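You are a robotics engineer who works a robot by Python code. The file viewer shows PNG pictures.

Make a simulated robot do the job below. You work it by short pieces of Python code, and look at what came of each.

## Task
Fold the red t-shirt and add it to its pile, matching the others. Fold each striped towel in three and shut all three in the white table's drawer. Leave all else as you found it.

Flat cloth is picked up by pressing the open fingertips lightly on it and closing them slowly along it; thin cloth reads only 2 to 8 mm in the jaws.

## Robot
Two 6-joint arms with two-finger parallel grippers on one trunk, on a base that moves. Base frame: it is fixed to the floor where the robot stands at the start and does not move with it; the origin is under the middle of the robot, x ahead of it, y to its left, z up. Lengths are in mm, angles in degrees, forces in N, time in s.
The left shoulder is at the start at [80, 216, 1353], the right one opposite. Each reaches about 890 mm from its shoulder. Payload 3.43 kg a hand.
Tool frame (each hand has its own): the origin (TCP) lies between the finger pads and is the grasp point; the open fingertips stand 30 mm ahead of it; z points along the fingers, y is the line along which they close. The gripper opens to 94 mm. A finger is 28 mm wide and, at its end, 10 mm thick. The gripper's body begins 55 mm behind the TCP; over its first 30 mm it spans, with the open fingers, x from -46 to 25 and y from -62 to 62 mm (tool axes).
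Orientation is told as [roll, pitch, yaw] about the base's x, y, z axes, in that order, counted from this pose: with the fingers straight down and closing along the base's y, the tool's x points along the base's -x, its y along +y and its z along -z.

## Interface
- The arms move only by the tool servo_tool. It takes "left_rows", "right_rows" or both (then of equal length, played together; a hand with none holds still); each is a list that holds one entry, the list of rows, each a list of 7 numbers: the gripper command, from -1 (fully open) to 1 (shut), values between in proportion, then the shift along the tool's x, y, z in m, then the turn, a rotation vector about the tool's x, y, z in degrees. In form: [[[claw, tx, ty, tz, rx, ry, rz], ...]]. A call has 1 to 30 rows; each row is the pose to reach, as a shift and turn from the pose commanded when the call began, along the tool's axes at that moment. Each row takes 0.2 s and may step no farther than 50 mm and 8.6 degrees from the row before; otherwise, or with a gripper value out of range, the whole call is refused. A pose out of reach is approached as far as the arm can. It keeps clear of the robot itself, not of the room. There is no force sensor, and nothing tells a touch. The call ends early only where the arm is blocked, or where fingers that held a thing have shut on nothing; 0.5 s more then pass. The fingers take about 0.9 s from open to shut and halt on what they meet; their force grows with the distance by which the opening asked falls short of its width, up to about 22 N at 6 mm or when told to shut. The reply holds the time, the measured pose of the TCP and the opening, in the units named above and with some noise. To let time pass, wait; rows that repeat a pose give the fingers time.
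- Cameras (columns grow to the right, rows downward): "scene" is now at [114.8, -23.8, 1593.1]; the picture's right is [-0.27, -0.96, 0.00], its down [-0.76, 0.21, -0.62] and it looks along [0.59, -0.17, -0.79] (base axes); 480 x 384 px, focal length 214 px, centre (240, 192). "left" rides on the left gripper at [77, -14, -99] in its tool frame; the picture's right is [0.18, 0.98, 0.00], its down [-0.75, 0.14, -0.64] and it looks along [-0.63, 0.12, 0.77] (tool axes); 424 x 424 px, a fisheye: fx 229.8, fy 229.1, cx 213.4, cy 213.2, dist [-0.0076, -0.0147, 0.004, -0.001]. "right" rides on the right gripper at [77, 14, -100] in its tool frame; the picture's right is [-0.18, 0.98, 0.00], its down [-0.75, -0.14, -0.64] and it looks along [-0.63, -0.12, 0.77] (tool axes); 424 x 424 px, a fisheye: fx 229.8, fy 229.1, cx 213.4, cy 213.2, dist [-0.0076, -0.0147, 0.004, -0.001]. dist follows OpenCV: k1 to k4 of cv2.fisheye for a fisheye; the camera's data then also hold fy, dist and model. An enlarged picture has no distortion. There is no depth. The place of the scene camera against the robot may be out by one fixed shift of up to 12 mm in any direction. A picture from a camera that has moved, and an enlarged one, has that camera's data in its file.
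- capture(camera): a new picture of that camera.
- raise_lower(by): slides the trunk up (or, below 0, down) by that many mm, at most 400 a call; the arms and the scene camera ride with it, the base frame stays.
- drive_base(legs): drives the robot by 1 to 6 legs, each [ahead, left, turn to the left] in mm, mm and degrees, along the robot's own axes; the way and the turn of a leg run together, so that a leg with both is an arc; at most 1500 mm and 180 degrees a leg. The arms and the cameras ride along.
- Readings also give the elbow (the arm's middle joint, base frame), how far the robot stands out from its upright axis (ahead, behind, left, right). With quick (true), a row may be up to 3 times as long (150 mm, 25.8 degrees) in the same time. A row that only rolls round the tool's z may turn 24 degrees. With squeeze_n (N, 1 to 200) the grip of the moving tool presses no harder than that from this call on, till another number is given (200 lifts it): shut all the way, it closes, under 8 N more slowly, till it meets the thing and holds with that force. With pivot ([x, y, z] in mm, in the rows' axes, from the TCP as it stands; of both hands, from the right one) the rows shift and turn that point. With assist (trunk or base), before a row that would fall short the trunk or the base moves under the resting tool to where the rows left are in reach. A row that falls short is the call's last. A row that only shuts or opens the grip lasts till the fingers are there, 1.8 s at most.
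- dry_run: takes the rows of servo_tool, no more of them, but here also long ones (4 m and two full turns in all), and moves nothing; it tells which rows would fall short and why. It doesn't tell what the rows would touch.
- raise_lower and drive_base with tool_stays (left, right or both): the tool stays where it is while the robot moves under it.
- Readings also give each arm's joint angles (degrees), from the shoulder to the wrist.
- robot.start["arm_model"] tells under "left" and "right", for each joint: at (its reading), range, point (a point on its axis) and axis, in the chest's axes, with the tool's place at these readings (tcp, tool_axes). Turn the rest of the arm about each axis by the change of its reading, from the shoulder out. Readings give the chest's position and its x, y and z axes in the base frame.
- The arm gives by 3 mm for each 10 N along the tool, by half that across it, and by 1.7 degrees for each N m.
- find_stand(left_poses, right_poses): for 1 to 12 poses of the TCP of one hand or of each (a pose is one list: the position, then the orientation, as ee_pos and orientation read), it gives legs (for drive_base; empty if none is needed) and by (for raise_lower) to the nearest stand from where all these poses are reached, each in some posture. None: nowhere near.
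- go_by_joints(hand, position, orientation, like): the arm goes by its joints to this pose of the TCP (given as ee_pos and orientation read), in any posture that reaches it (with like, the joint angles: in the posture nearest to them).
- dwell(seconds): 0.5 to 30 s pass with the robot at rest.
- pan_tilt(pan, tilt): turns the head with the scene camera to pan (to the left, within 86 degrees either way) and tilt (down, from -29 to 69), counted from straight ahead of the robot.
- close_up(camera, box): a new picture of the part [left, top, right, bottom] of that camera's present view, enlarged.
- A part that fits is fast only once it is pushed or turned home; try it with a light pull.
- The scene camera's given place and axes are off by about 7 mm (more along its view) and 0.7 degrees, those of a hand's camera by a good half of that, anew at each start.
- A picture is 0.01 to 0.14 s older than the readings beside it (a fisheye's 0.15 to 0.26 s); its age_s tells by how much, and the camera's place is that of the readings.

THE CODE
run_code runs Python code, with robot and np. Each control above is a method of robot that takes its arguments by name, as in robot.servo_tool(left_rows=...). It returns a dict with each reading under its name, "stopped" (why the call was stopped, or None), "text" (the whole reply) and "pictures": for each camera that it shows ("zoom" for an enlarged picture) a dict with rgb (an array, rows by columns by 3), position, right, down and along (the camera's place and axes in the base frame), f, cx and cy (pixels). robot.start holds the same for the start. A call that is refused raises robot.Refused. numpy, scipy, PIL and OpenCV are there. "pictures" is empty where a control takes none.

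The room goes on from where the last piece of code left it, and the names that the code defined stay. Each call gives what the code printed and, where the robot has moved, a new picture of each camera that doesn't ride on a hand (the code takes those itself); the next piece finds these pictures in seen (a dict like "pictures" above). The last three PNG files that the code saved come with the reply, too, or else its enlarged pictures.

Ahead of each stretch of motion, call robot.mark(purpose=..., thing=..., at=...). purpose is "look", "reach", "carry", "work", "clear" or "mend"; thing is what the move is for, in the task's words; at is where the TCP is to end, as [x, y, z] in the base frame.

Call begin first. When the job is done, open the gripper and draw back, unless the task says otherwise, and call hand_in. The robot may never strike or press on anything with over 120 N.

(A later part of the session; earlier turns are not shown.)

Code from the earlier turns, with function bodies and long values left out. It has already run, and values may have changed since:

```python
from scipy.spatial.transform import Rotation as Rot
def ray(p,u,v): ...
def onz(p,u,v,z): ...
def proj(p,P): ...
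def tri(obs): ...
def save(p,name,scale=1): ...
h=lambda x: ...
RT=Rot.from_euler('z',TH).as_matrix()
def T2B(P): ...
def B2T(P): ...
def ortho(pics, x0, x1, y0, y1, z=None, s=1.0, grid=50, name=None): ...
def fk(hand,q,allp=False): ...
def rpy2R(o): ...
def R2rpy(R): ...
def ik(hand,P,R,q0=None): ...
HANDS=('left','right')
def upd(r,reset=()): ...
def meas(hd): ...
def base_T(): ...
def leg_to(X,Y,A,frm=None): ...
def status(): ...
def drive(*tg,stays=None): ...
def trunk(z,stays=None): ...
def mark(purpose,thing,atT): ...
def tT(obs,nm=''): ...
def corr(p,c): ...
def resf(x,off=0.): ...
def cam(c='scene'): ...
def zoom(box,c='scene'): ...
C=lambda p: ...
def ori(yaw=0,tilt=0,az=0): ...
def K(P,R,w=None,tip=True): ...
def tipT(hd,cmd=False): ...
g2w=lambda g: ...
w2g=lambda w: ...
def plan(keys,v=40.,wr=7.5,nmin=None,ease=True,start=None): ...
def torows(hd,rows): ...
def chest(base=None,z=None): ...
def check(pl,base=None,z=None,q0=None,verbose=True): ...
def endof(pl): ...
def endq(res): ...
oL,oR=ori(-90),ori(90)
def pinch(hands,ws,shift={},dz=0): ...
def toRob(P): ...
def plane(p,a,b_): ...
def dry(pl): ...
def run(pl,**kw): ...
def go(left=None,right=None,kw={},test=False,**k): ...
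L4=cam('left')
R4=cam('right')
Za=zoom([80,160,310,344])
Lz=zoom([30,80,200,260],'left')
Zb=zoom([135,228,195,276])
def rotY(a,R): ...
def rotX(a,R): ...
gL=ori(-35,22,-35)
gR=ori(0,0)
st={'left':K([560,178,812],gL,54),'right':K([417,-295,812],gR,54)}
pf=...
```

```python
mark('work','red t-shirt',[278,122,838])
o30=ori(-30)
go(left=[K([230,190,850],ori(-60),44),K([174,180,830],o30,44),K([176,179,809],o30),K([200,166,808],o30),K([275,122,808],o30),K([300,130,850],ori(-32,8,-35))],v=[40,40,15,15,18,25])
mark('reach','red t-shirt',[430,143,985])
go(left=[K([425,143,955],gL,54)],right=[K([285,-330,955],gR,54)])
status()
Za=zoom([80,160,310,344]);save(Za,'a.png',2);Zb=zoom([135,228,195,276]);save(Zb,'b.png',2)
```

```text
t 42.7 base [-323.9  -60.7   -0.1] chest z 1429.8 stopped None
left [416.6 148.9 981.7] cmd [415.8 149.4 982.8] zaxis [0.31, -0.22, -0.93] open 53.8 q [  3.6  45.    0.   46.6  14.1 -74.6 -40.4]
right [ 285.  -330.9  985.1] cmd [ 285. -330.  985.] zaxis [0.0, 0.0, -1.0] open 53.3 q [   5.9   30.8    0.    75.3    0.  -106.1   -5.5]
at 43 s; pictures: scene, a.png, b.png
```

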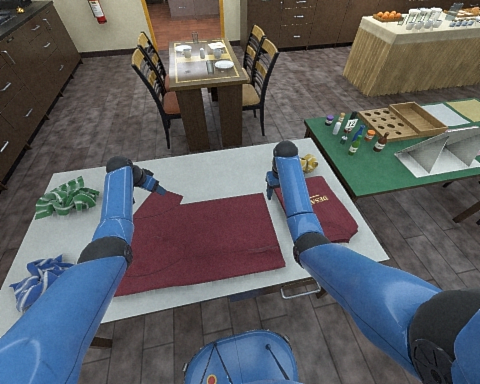

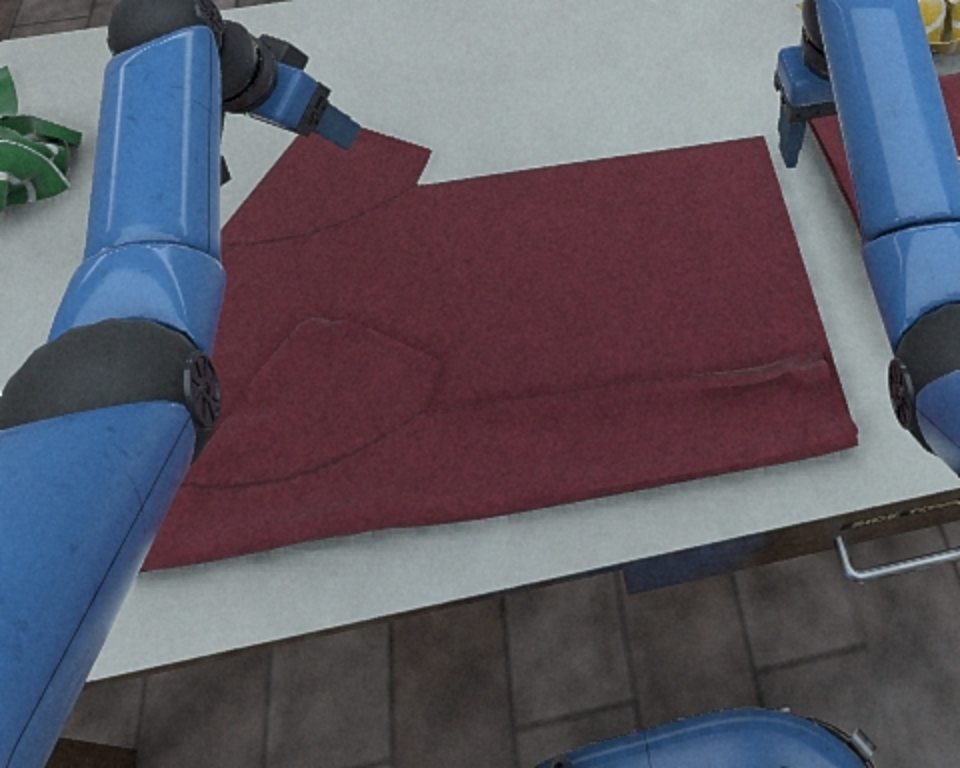

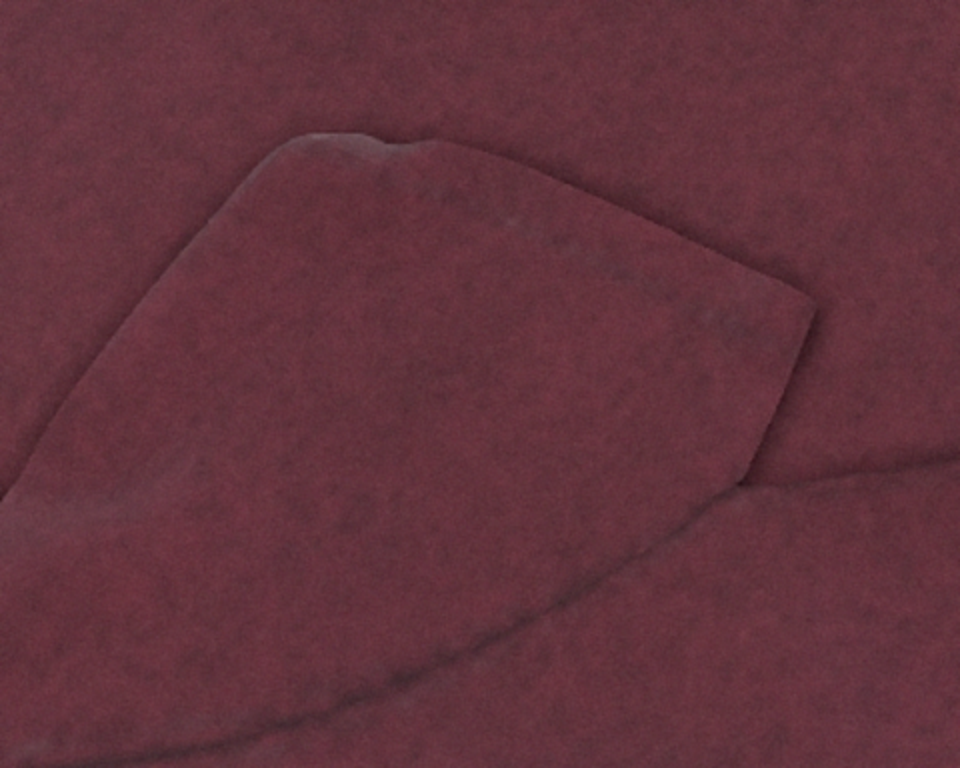

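```python
mark('reach','red t-shirt',[545,184,878])
r=drive((-195,-25,0));print(r['stopped'])
trunk(1325);status()
L5=cam('left');R5=cam('right')
ortho([L5],400,680,30,330,z=803,s=2.5,name='l.png');ortho([R5],300,560,-430,-180,z=803,s=2.5,name='r.png');
S4=cam();ortho([S4],-50,650,-450,450,z=806,s=1.2,name='o.png');
```

```text
None
t 46.7 base [-194.1  -27.2    0.2] chest z 1324.9 stopped None
left [548.8 184.8 877.6] cmd [548.8 184.8 877.6] zaxis [0.31, -0.22, -0.93] open 53.8 q [  3.6  45.    0.   46.7  14.1 -74.7 -40.4]
right [ 417.3 -294.9  880.4] cmd [ 417.3 -294.9  880.4] zaxis [0.0, 0.0, -1.0] open 53.3 q [   5.9   30.8    0.    75.3    0.  -106.1   -5.6]
at 47 s; pictures: scene, l.png, r.png, o.png
```

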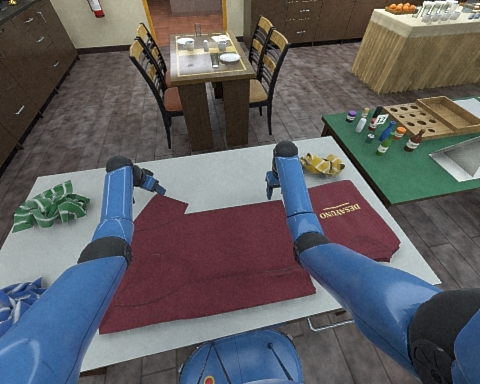

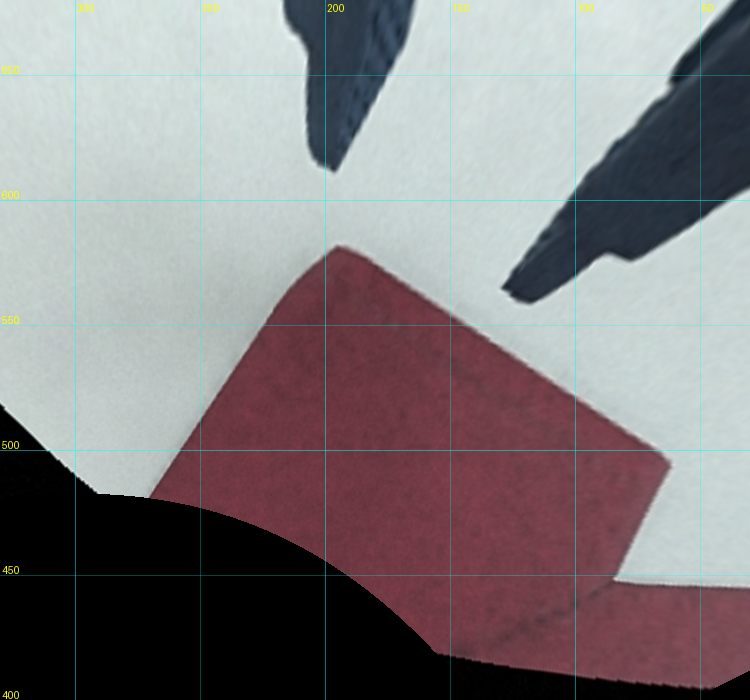

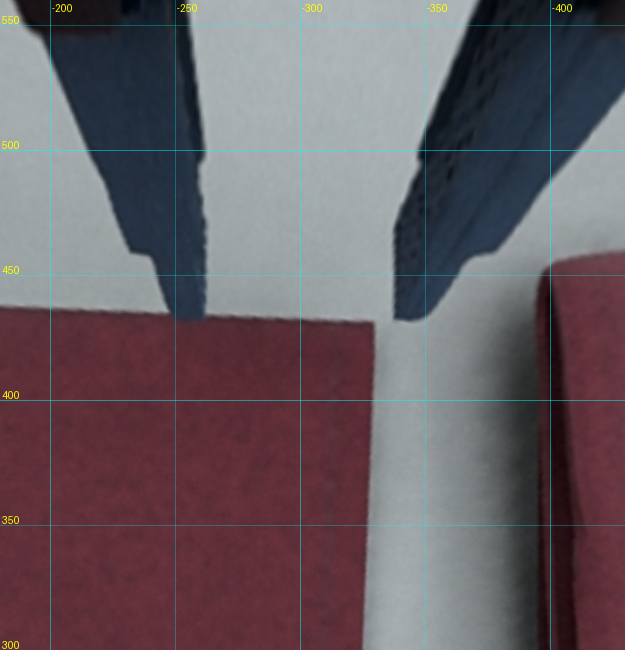

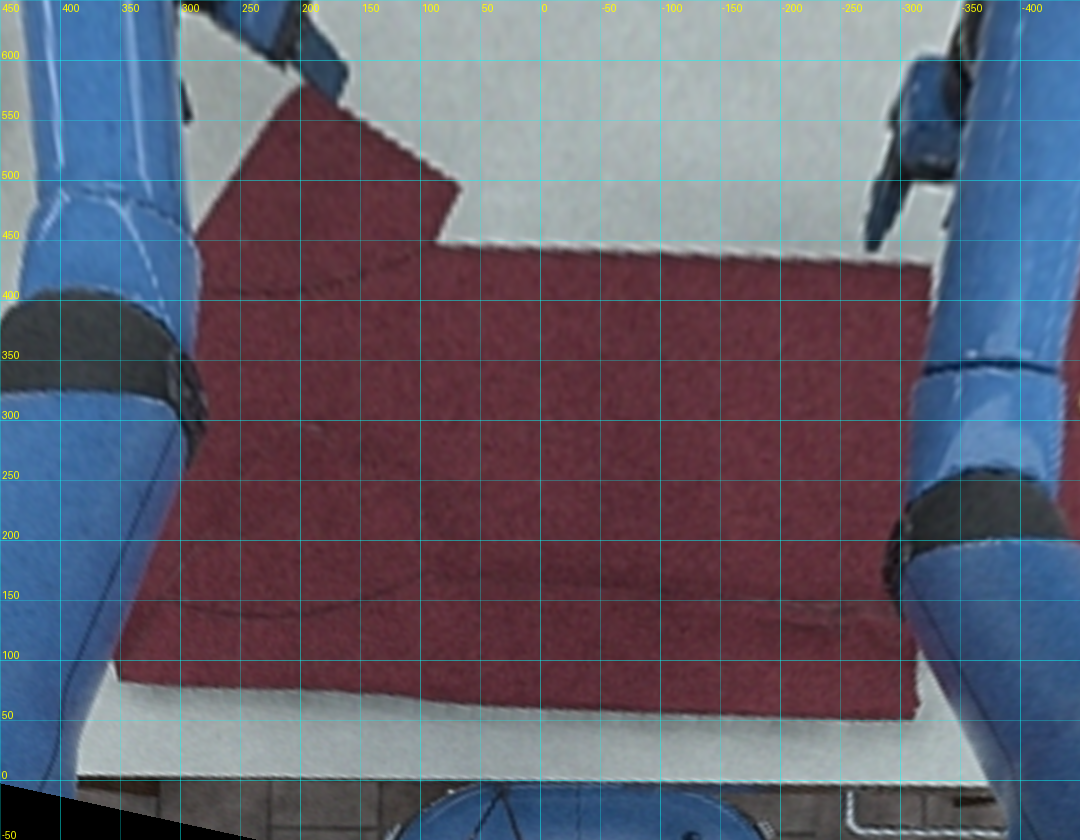

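```python
mark('reach','red t-shirt',[551,180,832])
go(left=[K([560,174,815],gL,54),K([560,174,804.5],gL,54)],right=[K([417,-292,812],gR,54),K([417,-292,800],gR,54)],v=[25,6])
print(tipT('left'),tipT('right'))
mark('work','red t-shirt',[537,158,832])
pinch(HANDS,[49,43,37,31,25,19,13,6,0,0],shift={'left':[-13,-20,0],'right':[0,24,0]},dz=.5)
status()
L6=cam('left');R6=cam('right');save(L6,'l.png',2);save(R6,'r.png',2)
```

```text
[560.3 173.6 807.4] [ 416.9 -292.   802.4]
t 50.1 base [-194.1  -27.2    0.2] chest z 1324.9 stopped None
left [538.8 161.1 835.2] cmd [537.8 160.4 832.8] zaxis [0.31, -0.21, -0.93] open 5.6 q [  1.4  43.4   0.   41.9  13.9 -67.8 -39.7]
right [ 416.9 -268.2  832.3] cmd [ 417.  -268.   830.5] zaxis [-0.0, -0.01, -1.0] open 3.8 q [  2.9  29.7   0.   68.5  -0.4 -98.3  -2.8]
at 50 s; pictures: scene, l.png, r.png
```

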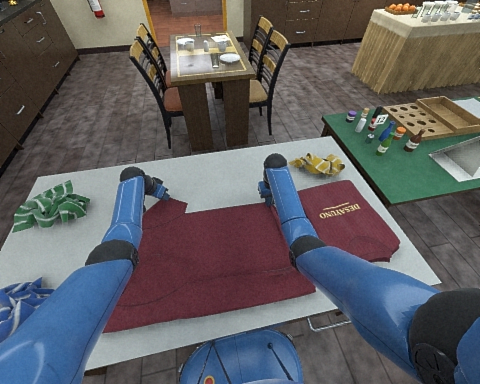

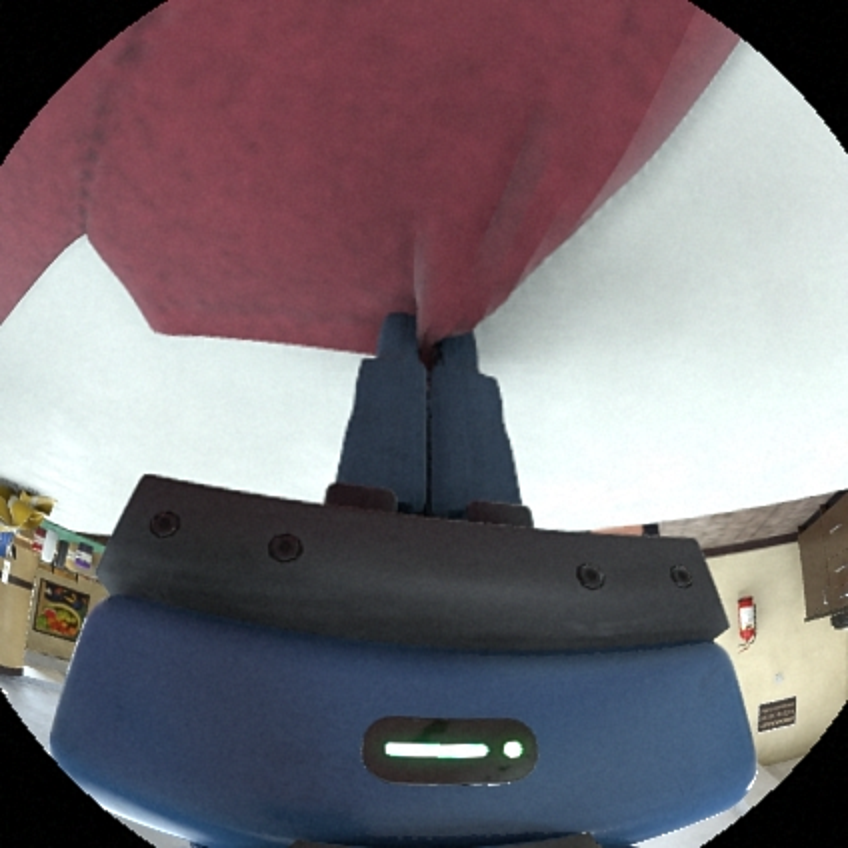

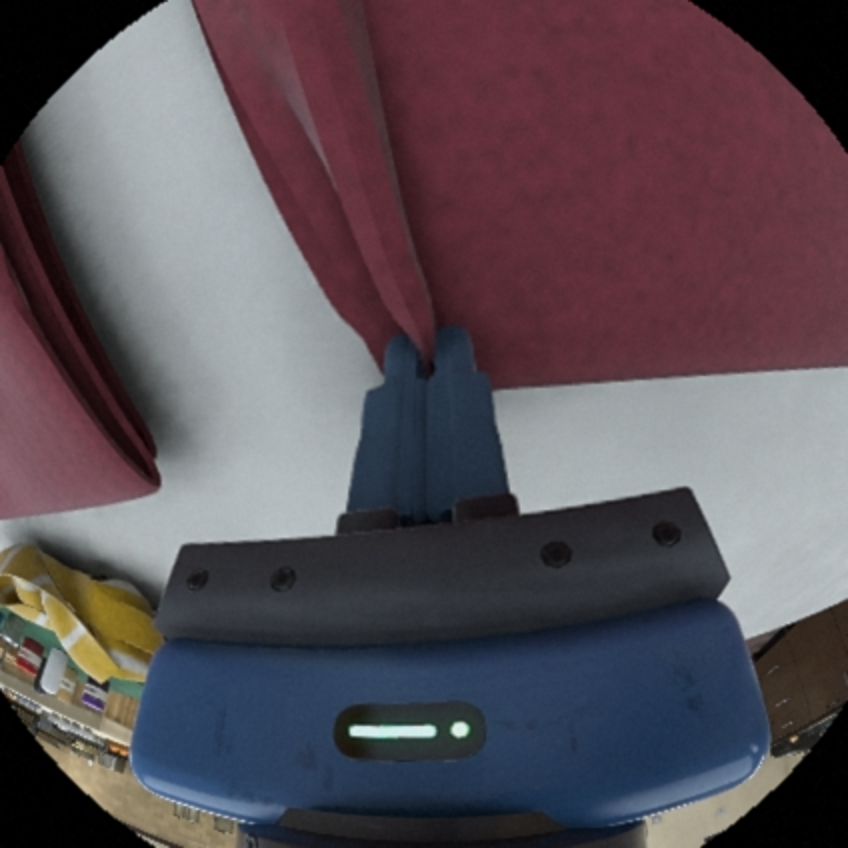

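```python
mark('work','red t-shirt',[150,168,855])
pl=go(left=[K([540,155,830],gL),K([470,158,925],ori(-25,24,-25)),K([345,162,985],ori(-12,28,-10)),K([225,166,925],ori(0,36,0)),K([170,168,832],ori(0,40,0))],
   right=[K([413,-268,815],gR),K([385,-267,855],ori(0,12)),K([333,-266,882],ori(0,25)),K([288,-265,862],ori(0,38)),K([268,-264,830],ori(0,44))],v=24,test=True)
```

```text
every row is in reach
left 24 rows, max err 0.0 bad [] qmin [  -9.5  -36.2   45.9   -7.1 -110.7  -39. ] qmax [  1.4  42.2 142.4  13.6 -57.5  11.1] maxstep 9
right 24 rows, max err 0.0 bad [] qmin [   3.   -21.6   69.7    0.  -102.3   -7. ] qmax [  6.1  29.4 125.5   4.9 -57.3  -2.9] maxstep 5
at 50 s; pictures: scene
```

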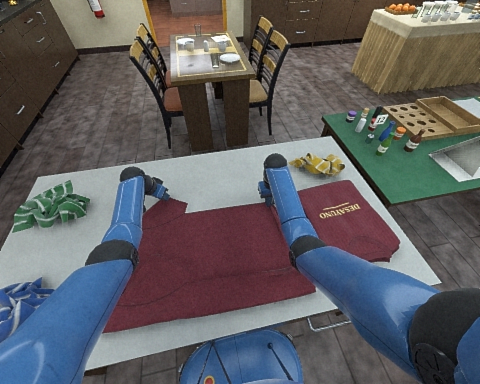

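```python
run(pl);status()
L6=cam('left');R6=cam('right');save(L6,'l.png',2);save(R6,'r.png',2)
S4=cam();Za=zoom([80,170,330,370]);ortho([S4,Za],-50,550,-450,450,z=808,s=1.3,name='o.png');
```

```text
t 56.0 base [-194.3  -27.2    0.2] chest z 1324.8 stopped None
left [151.5 168.  854.5] cmd [150.7 168.  855. ] zaxis [0.64, 0.0, -0.76] open 5.4 q [ -9.5 -36.3   0.  133.   -7.2 -57.3  11. ]
right [ 248.2 -264.1  851.2] cmd [ 247.2 -264.   851.6] zaxis [0.69, 0.0, -0.72] open 3.8 q [  6.  -21.6   0.  122.6   4.9 -57.3  -7. ]
at 56 s; pictures: scene, l.png, r.png, o.png
```

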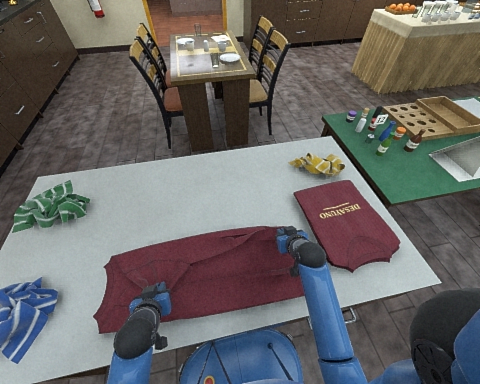

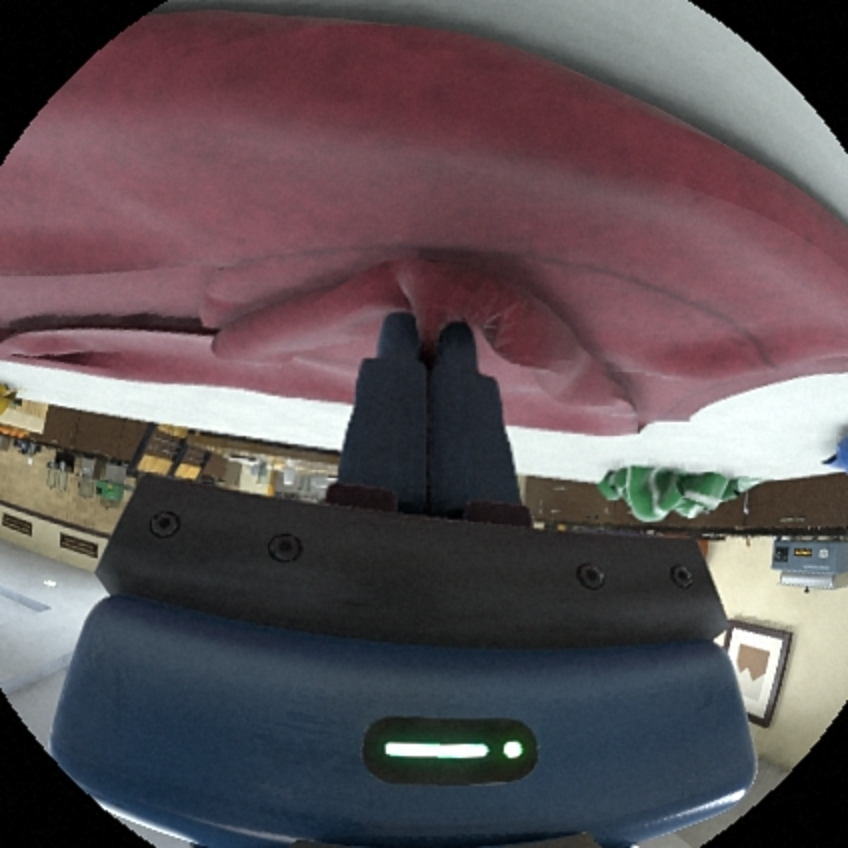

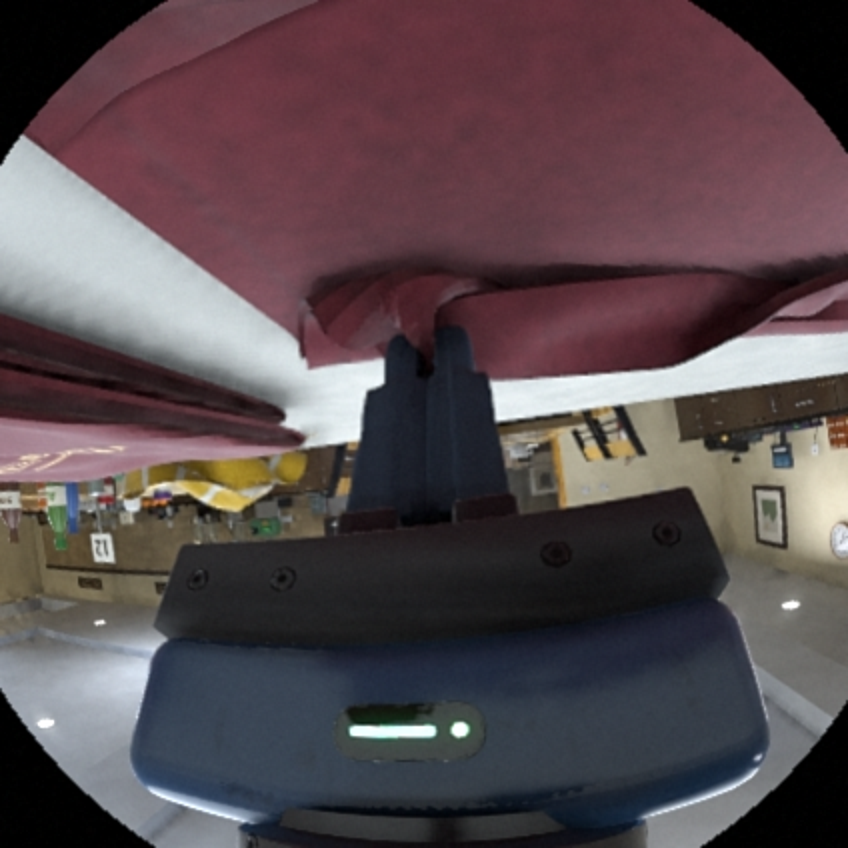

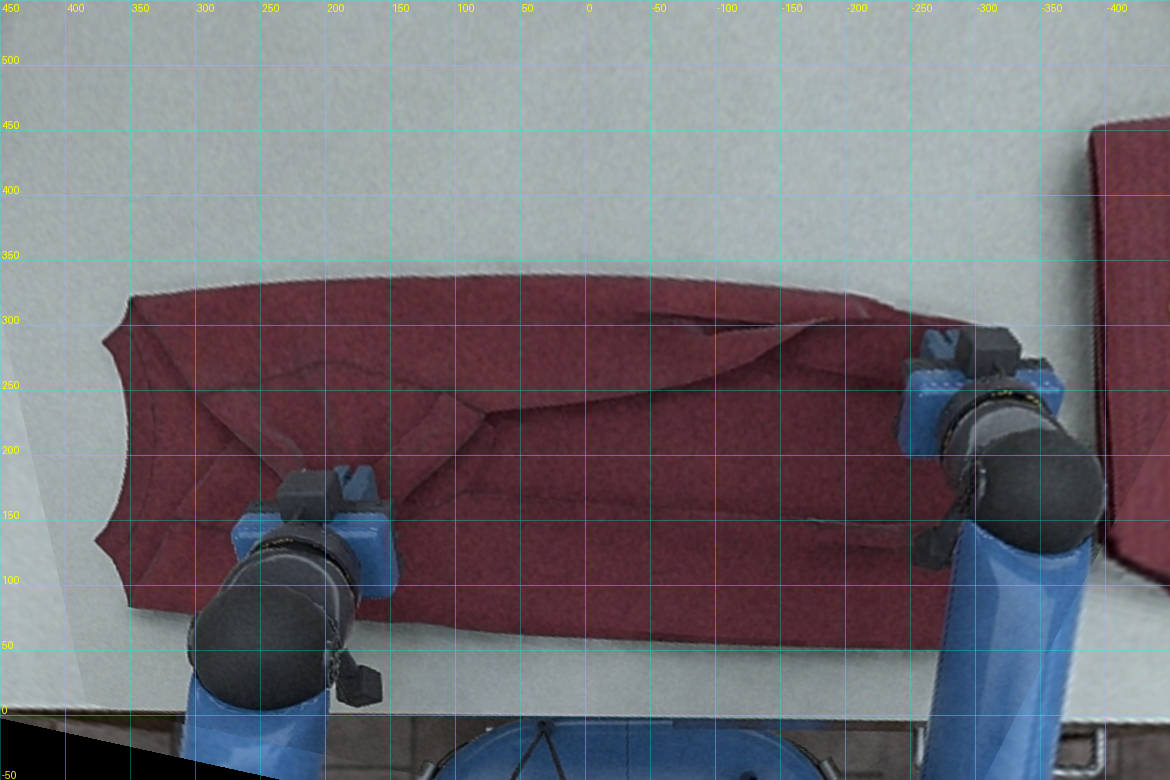

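```python
mark('mend','red t-shirt',[156,184,855])
go(left=[K([235,172,915],ori(0,34,0)),K([360,178,960],ori(-10,28,-10)),K([470,180,905],ori(-22,24,-22)),K([505,180,860],ori(-25,24,-25))],
   right=[K([290,-272,855],ori(0,38)),K([338,-280,868],ori(0,25)),K([380,-286,850],ori(0,14)),K([398,-287,830],ori(0,8))],v=32)
status()
L6=cam('left');R6=cam('right');save(L6,'l.png',2);save(R6,'r.png',2)
S4=cam();Za=zoom([80,170,330,370]);ortho([S4,Za],-50,600,-450,450,z=808,s=1.3,name='o.png');
```

```text
t 59.5 base [-194.2  -27.3    0.2] chest z 1324.8 stopped None
left [494.8 185.1 887.1] cmd [493.9 185.2 887.4] zaxis [0.37, -0.17, -0.91] open 5.4 q [  3.1  30.7   0.   73.6  10.9 -83.  -27.4]
right [ 394.5 -286.3  860. ] cmd [ 393.8 -287.   859.7] zaxis [0.14, -0.0, -0.99] open 3.8 q [   5.4   21.6    0.    86.2    0.5 -100.    -4.9]
at 60 s; pictures: scene, l.png, r.png, o.png
```

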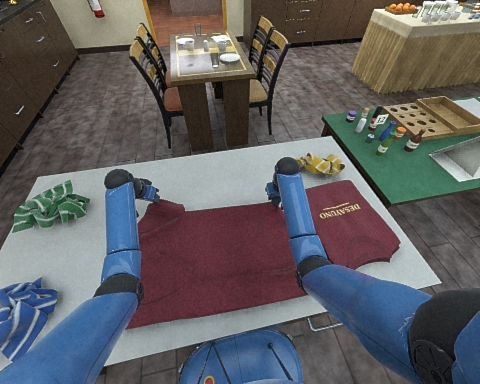

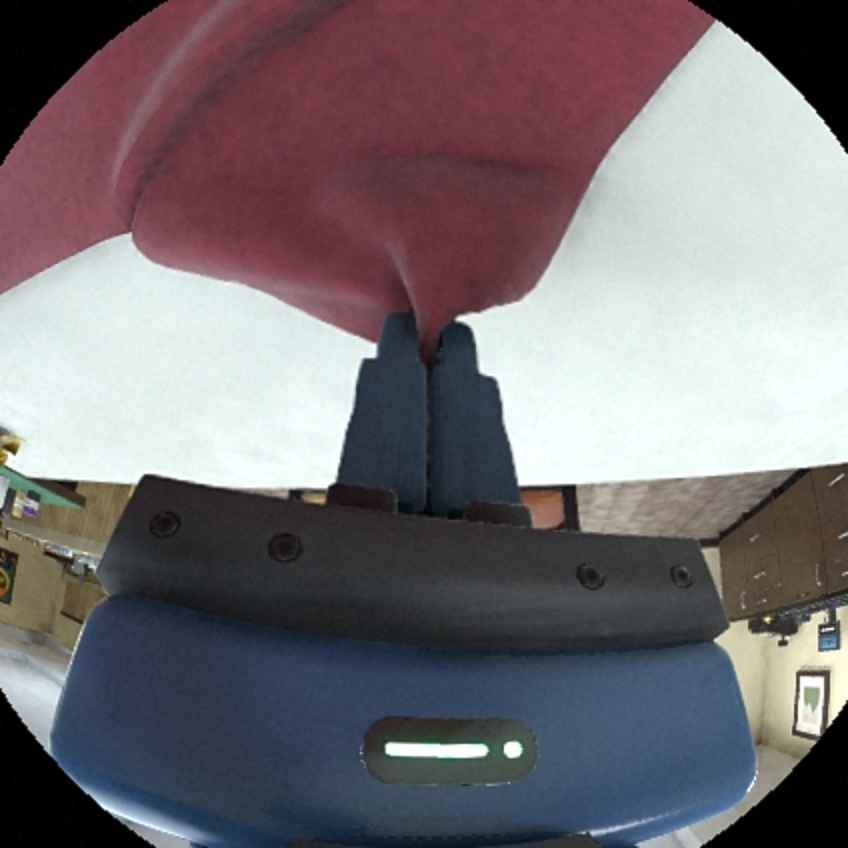

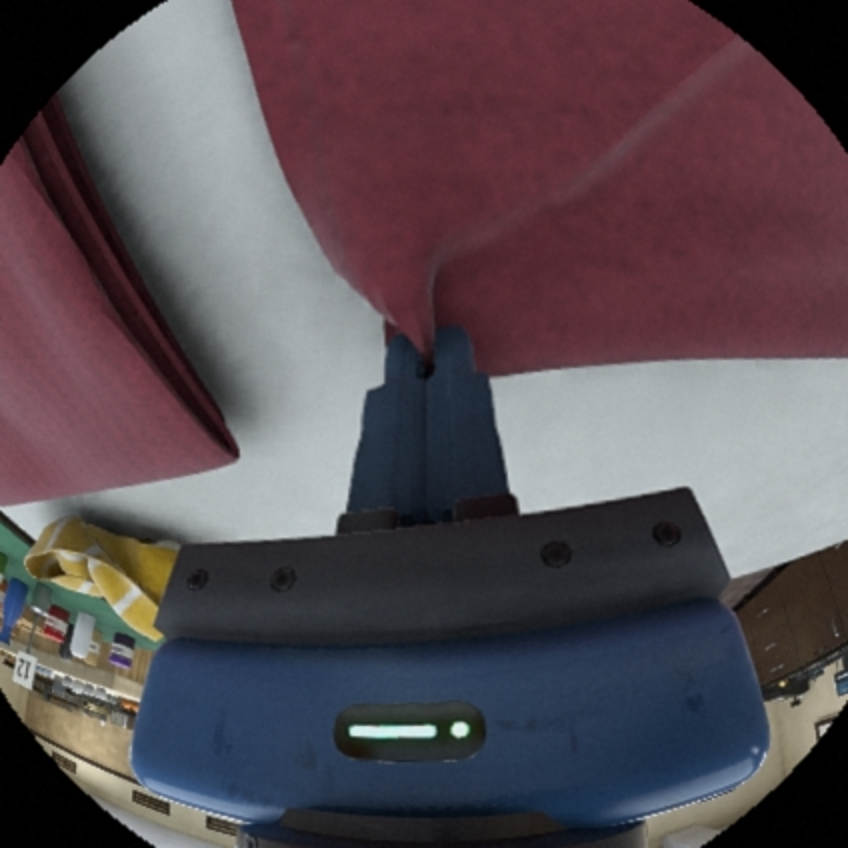

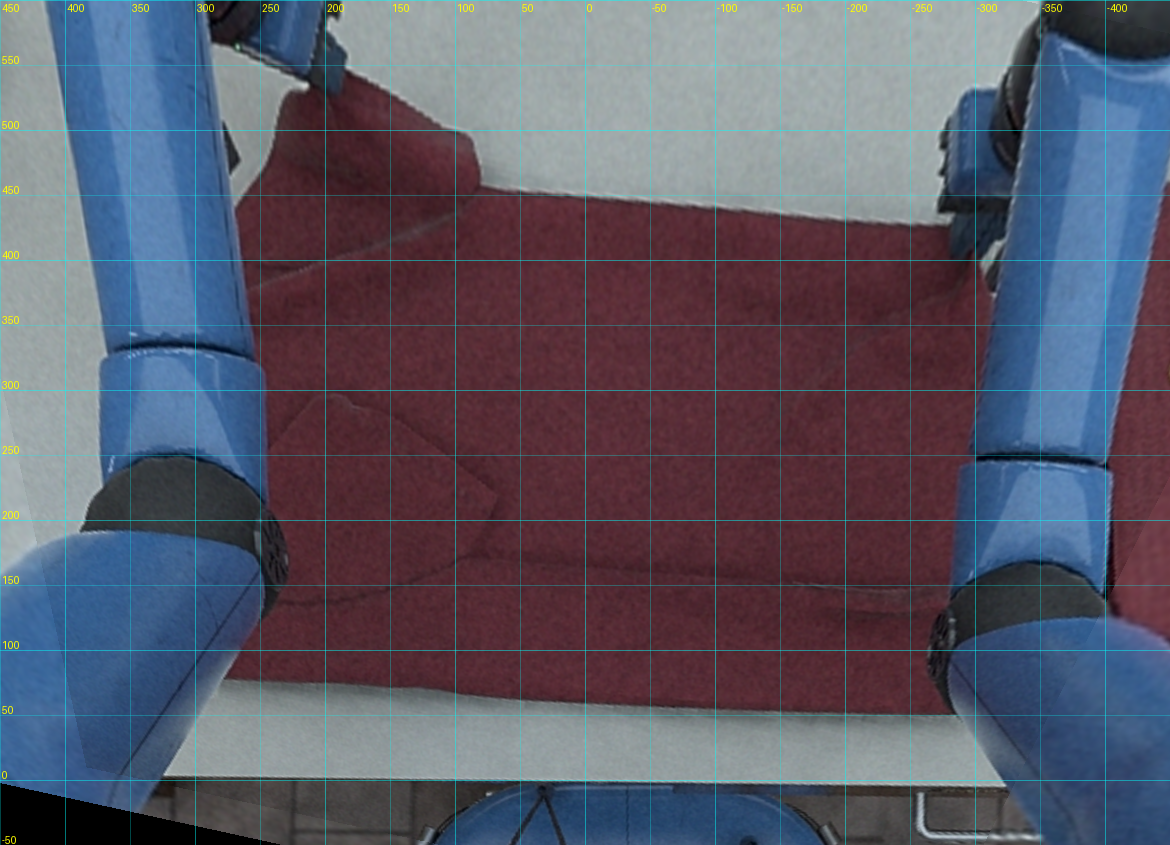

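```python
mark('work','red t-shirt',[160,190,858])
go(left=[K([455,188,918],ori(-20,26,-20)),K([350,191,962],ori(-10,28,-10)),K([238,191,915],ori(0,35,0)),K([179,190,835],ori(0,40,0))],
   right=[K([376,-290,852],ori(0,15)),K([335,-291,867],ori(0,27)),K([299,-290,853],ori(0,39)),K([282,-289,831],ori(0,45))],v=24)
status()
L6=cam('left');R6=cam('right');save(L6,'l.png',2);save(R6,'r.png',2)
S4=cam();Za=zoom([80,170,330,370]);ortho([S4,Za],-50,500,-450,450,z=808,s=1.3,name='o.png');
```

```text
t 64.5 base [-194.3  -27.2    0.2] chest z 1324.9 stopped None
left [159.6 189.4 857.3] cmd [159.7 190.  858. ] zaxis [0.64, -0.0, -0.77] open 5.4 q [ -0.2 -35.    0.  133.1   0.  -58.2  -0.1]
right [ 261.5 -288.4  852.4] cmd [ 260.8 -289.   852.2] zaxis [0.7, -0.0, -0.71] open 3.8 q [ 11.5 -19.1   0.  120.7   9.2 -57.7 -13.3]
at 65 s; pictures: scene, l.png, r.png, o.png
```

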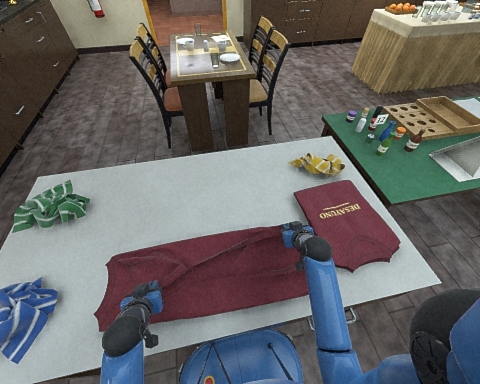

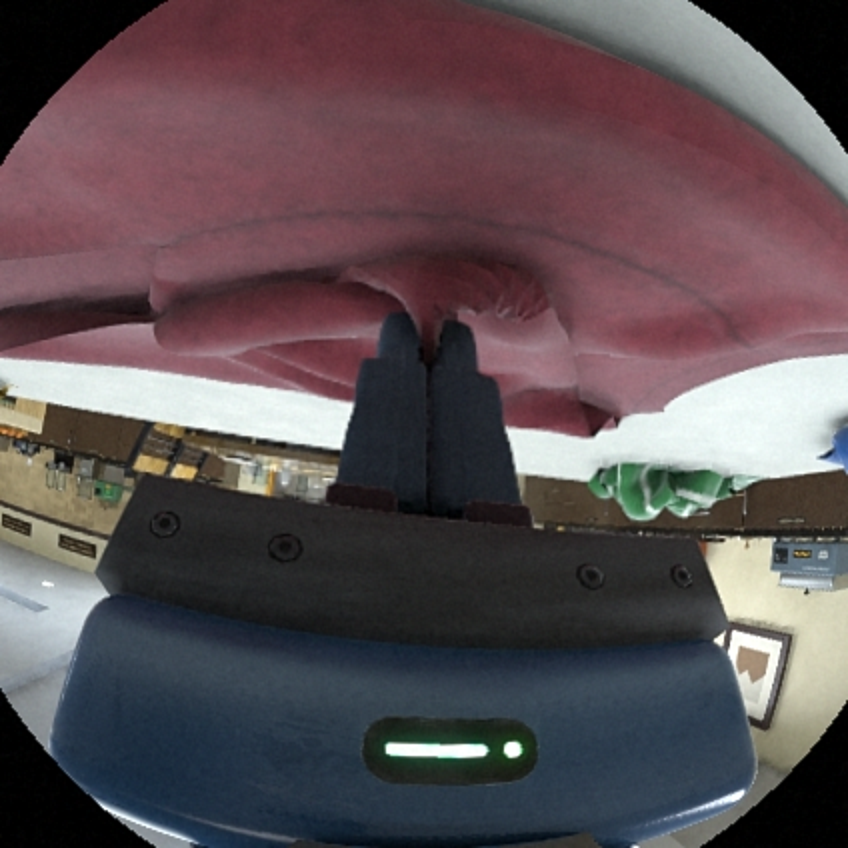

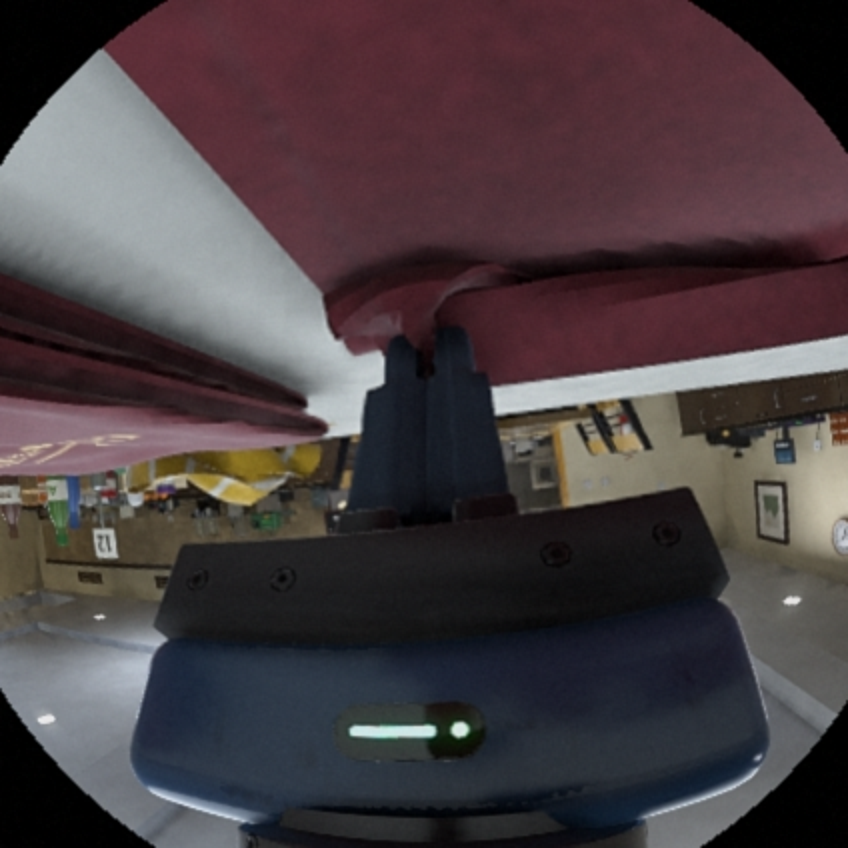

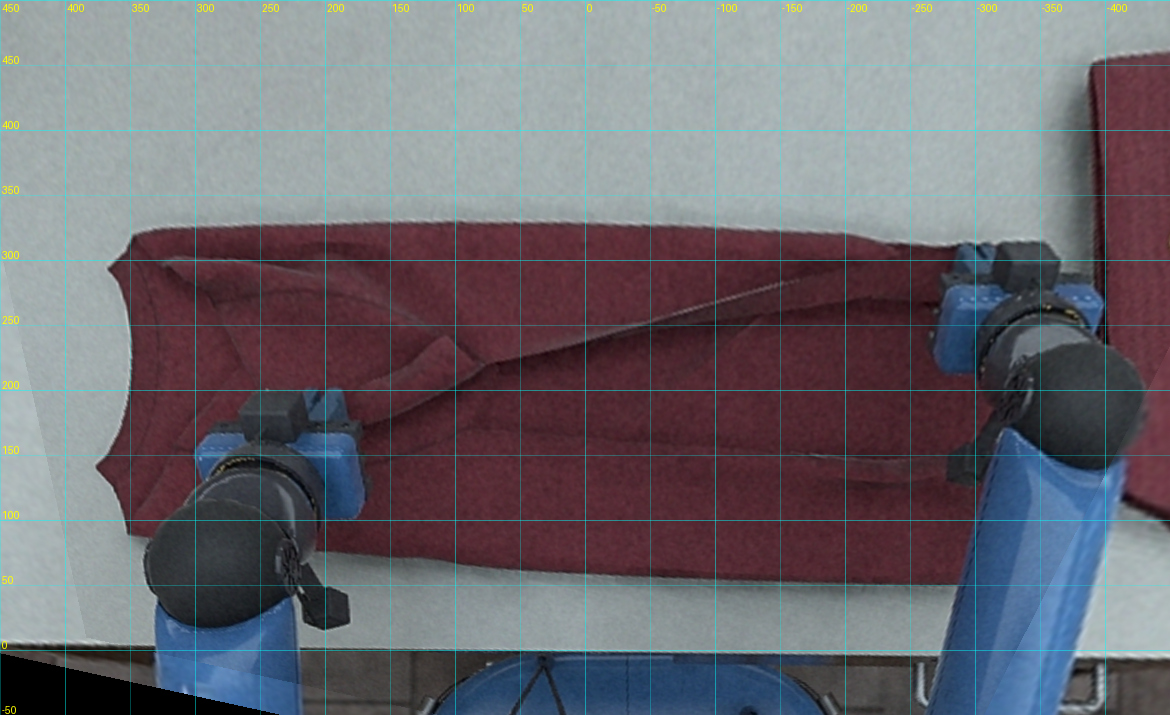

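```python
mark('clear','red t-shirt',[170,190,915])
go(left=[K([176,190,835],ori(0,40,0),36),K([166,190,850],ori(0,30,0),44),K([170,190,885],ori(0,15,0),44)],
   right=[K([278,-289,831],ori(0,45),36),K([258,-289,842],ori(0,34),44),K([245,-289,885],ori(0,15),44)],nmin=[4,2,2],v=25)
status()
L6=cam('left');R6=cam('right');save(L6,'l.png',2);save(R6,'r.png',2)
S4=cam();Za=zoom([80,170,330,370]);ortho([S4,Za],-50,500,-450,450,z=808,s=1.3,name='o.png');
```

```text
t 67.8 base [-194.3  -27.2    0.2] chest z 1324.9 stopped None
left [162.4 189.3 913.6] cmd [162.2 190.  914. ] zaxis [0.26, -0.0, -0.97] open 44.5 q [  -0.2  -15.5    0.   139.3    0.1 -108.7   -0.1]
right [ 237.2 -288.7  914.4] cmd [ 237.2 -289.   914. ] zaxis [0.26, -0.0, -0.97] open 43.8 q [   9.1   -2.7    0.   127.6    2.4 -110.2   -7.9]
at 68 s; pictures: scene, l.png, r.png, o.png
```

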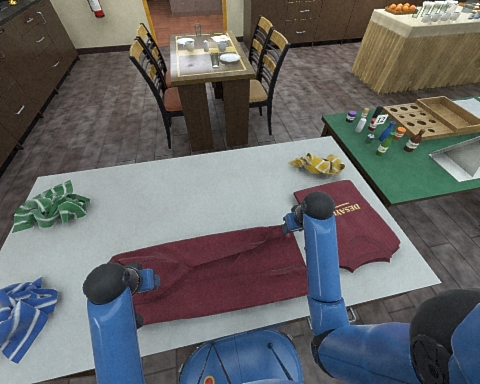

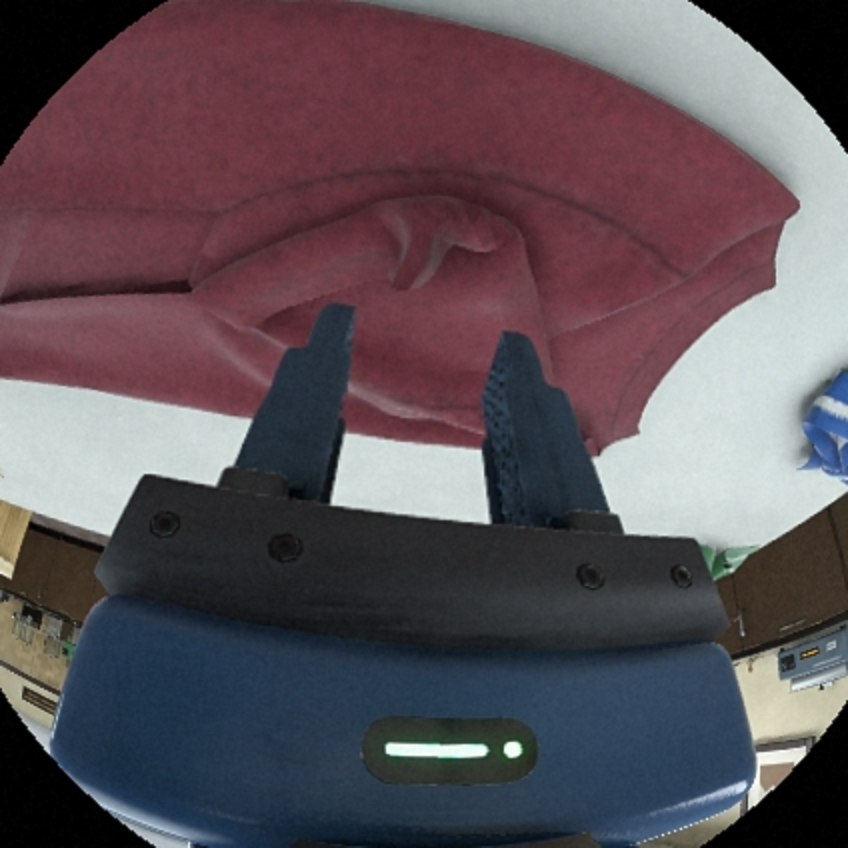

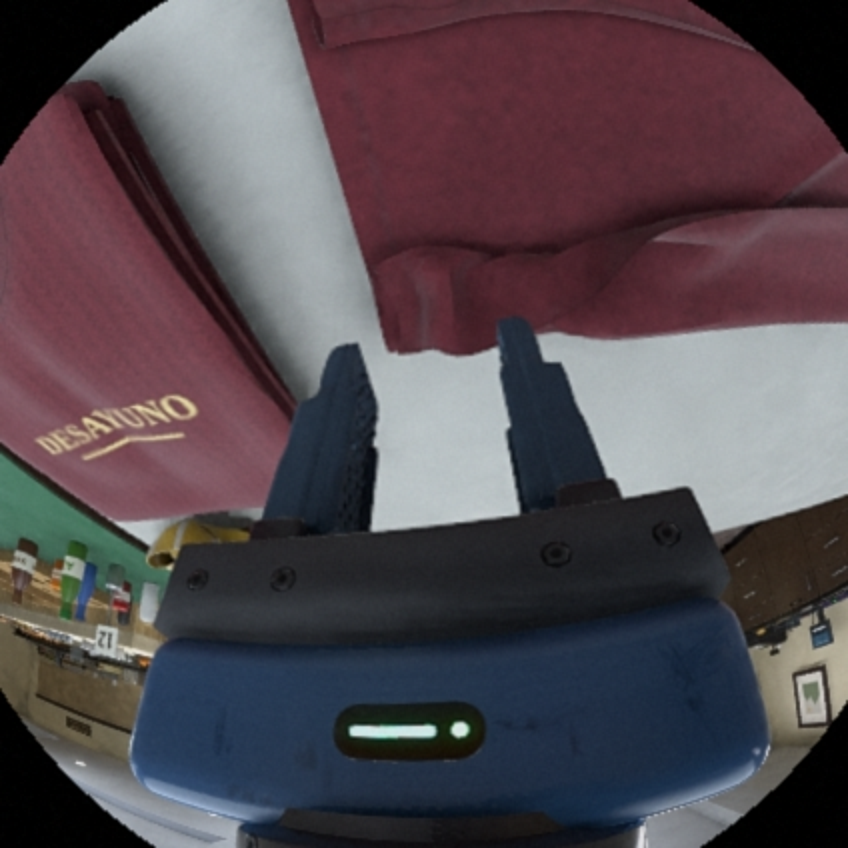

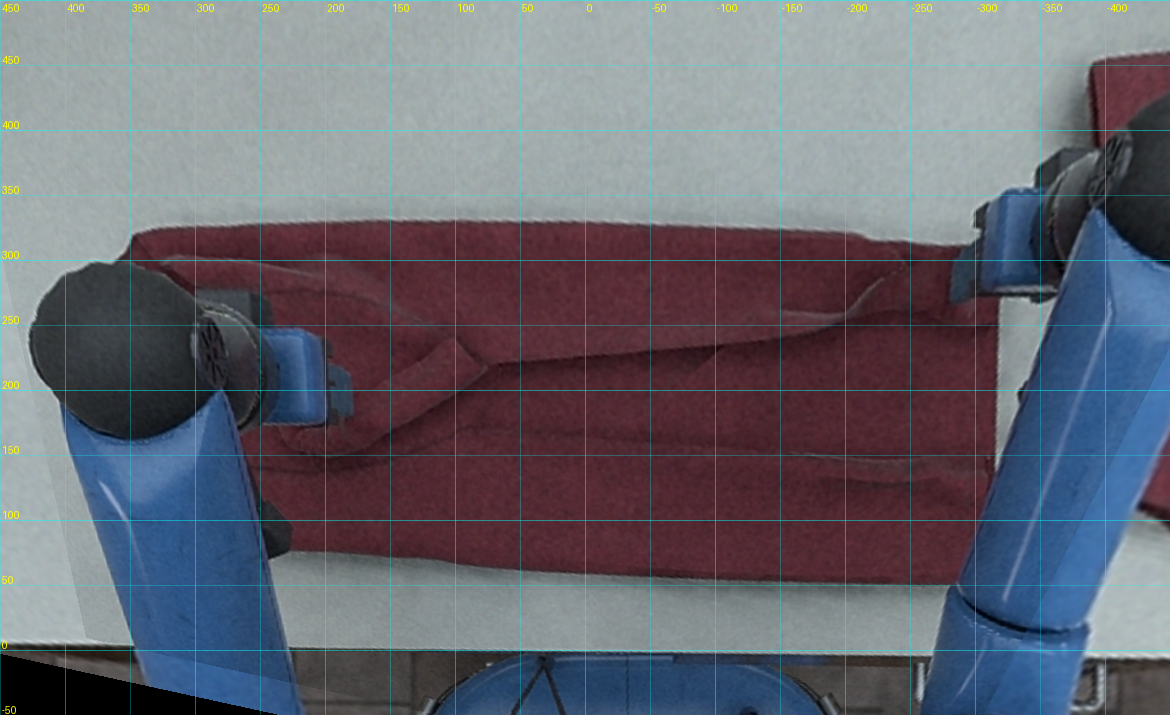

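```python
ortho([L6],40,380,30,420,z=811,s=2.4,name='l.png');ortho([R6],100,400,-380,-100,z=811,s=2.6,name='r.png')
Zb=zoom([95,225,215,321]);save(Zb,'a.png',2)
```

```text
at 68 s; pictures: l.png, r.png, a.png
```

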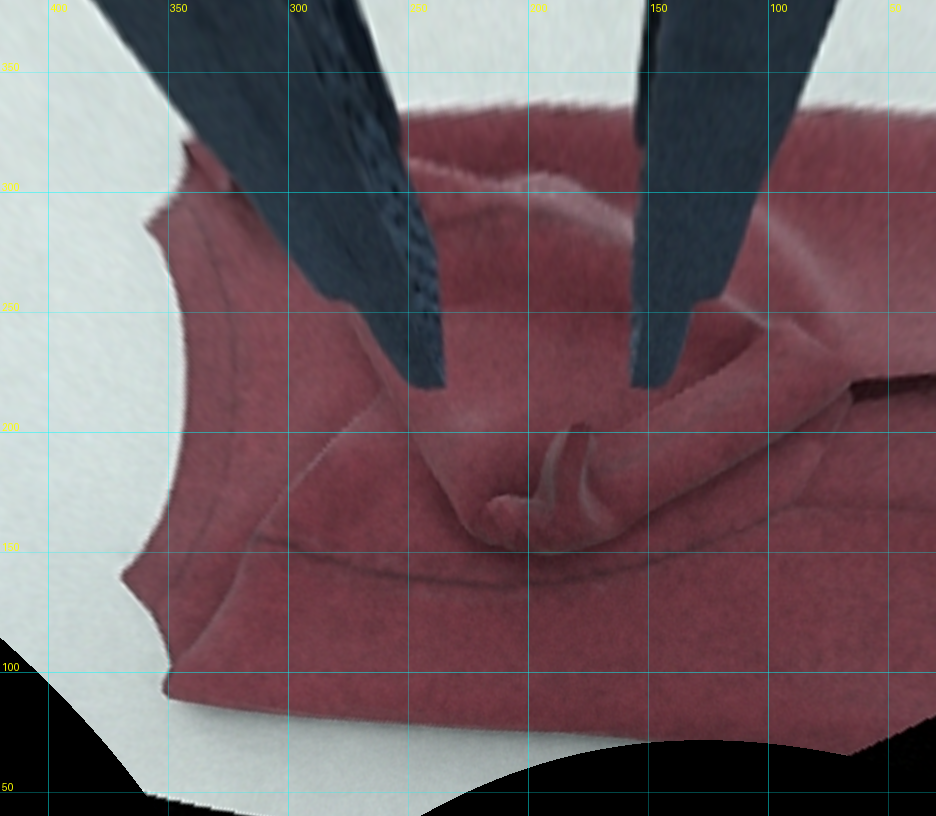

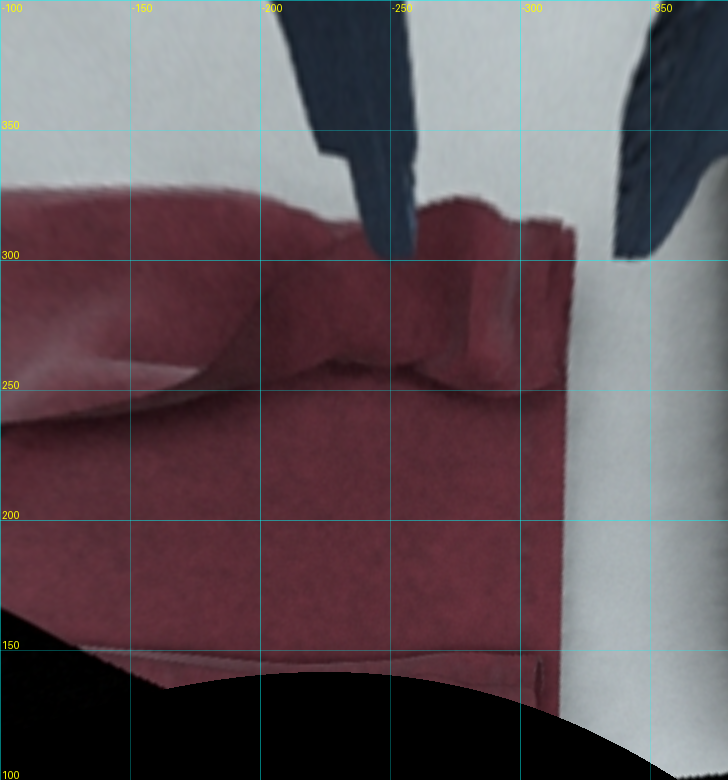

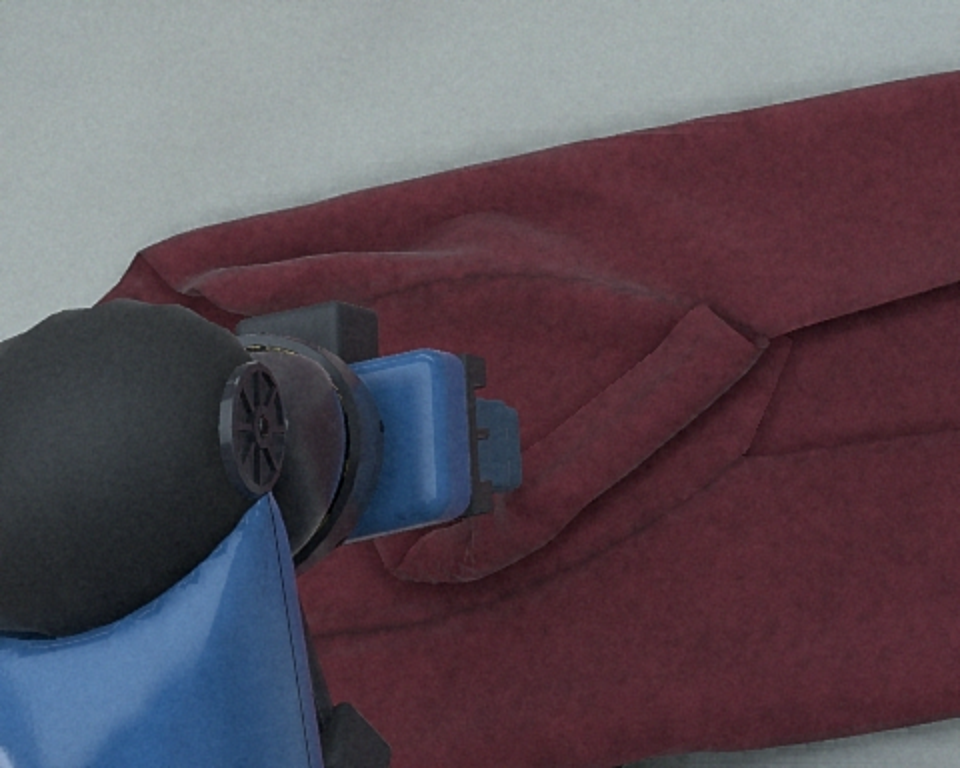

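```python
mark('work','red t-shirt',[120,115,845])
oa=ori(30,17,30);ob=ori(0,14)
go(left=[K([235,184,850],oa,44),K([236,183,817],oa),K([210,168,816],oa),K([170,145,815.5],oa),K([130,122,815],oa),K([128,124,845],oa)],
   right=[K([330,-277,860],ob,46),K([352,-277,817],ob),K([305,-277,815],ob),K([250,-277,813],ob),K([190,-277,812],ob),K([185,-277,845],ob)],v=[35,20,15,15,15,18])
status()
L6=cam('left');R6=cam('right');save(L6,'l.png',2);save(R6,'r.png',2)
S4=cam();Za=zoom([80,170,330,370]);ortho([S4,Za],-50,500,-450,450,z=808,s=1.3,name='o.png');
```

```text
t 72.3 base [-194.3  -27.2    0.2] chest z 1324.8 stopped None
left [121.  119.8 873.4] cmd [120.4 119.6 873.7] zaxis [0.25, 0.14, -0.96] open 44.5 q [ -28.6  -21.3    0.   135.4  -14.7 -104.5   53.4]
right [ 177.8 -277.   874.1] cmd [ 177.7 -277.   874.1] zaxis [0.25, -0.0, -0.97] open 45.0 q [   8.5  -15.     0.   131.4    2.1 -102.2   -7.6]
at 73 s; pictures: scene, l.png, r.png, o.png
```

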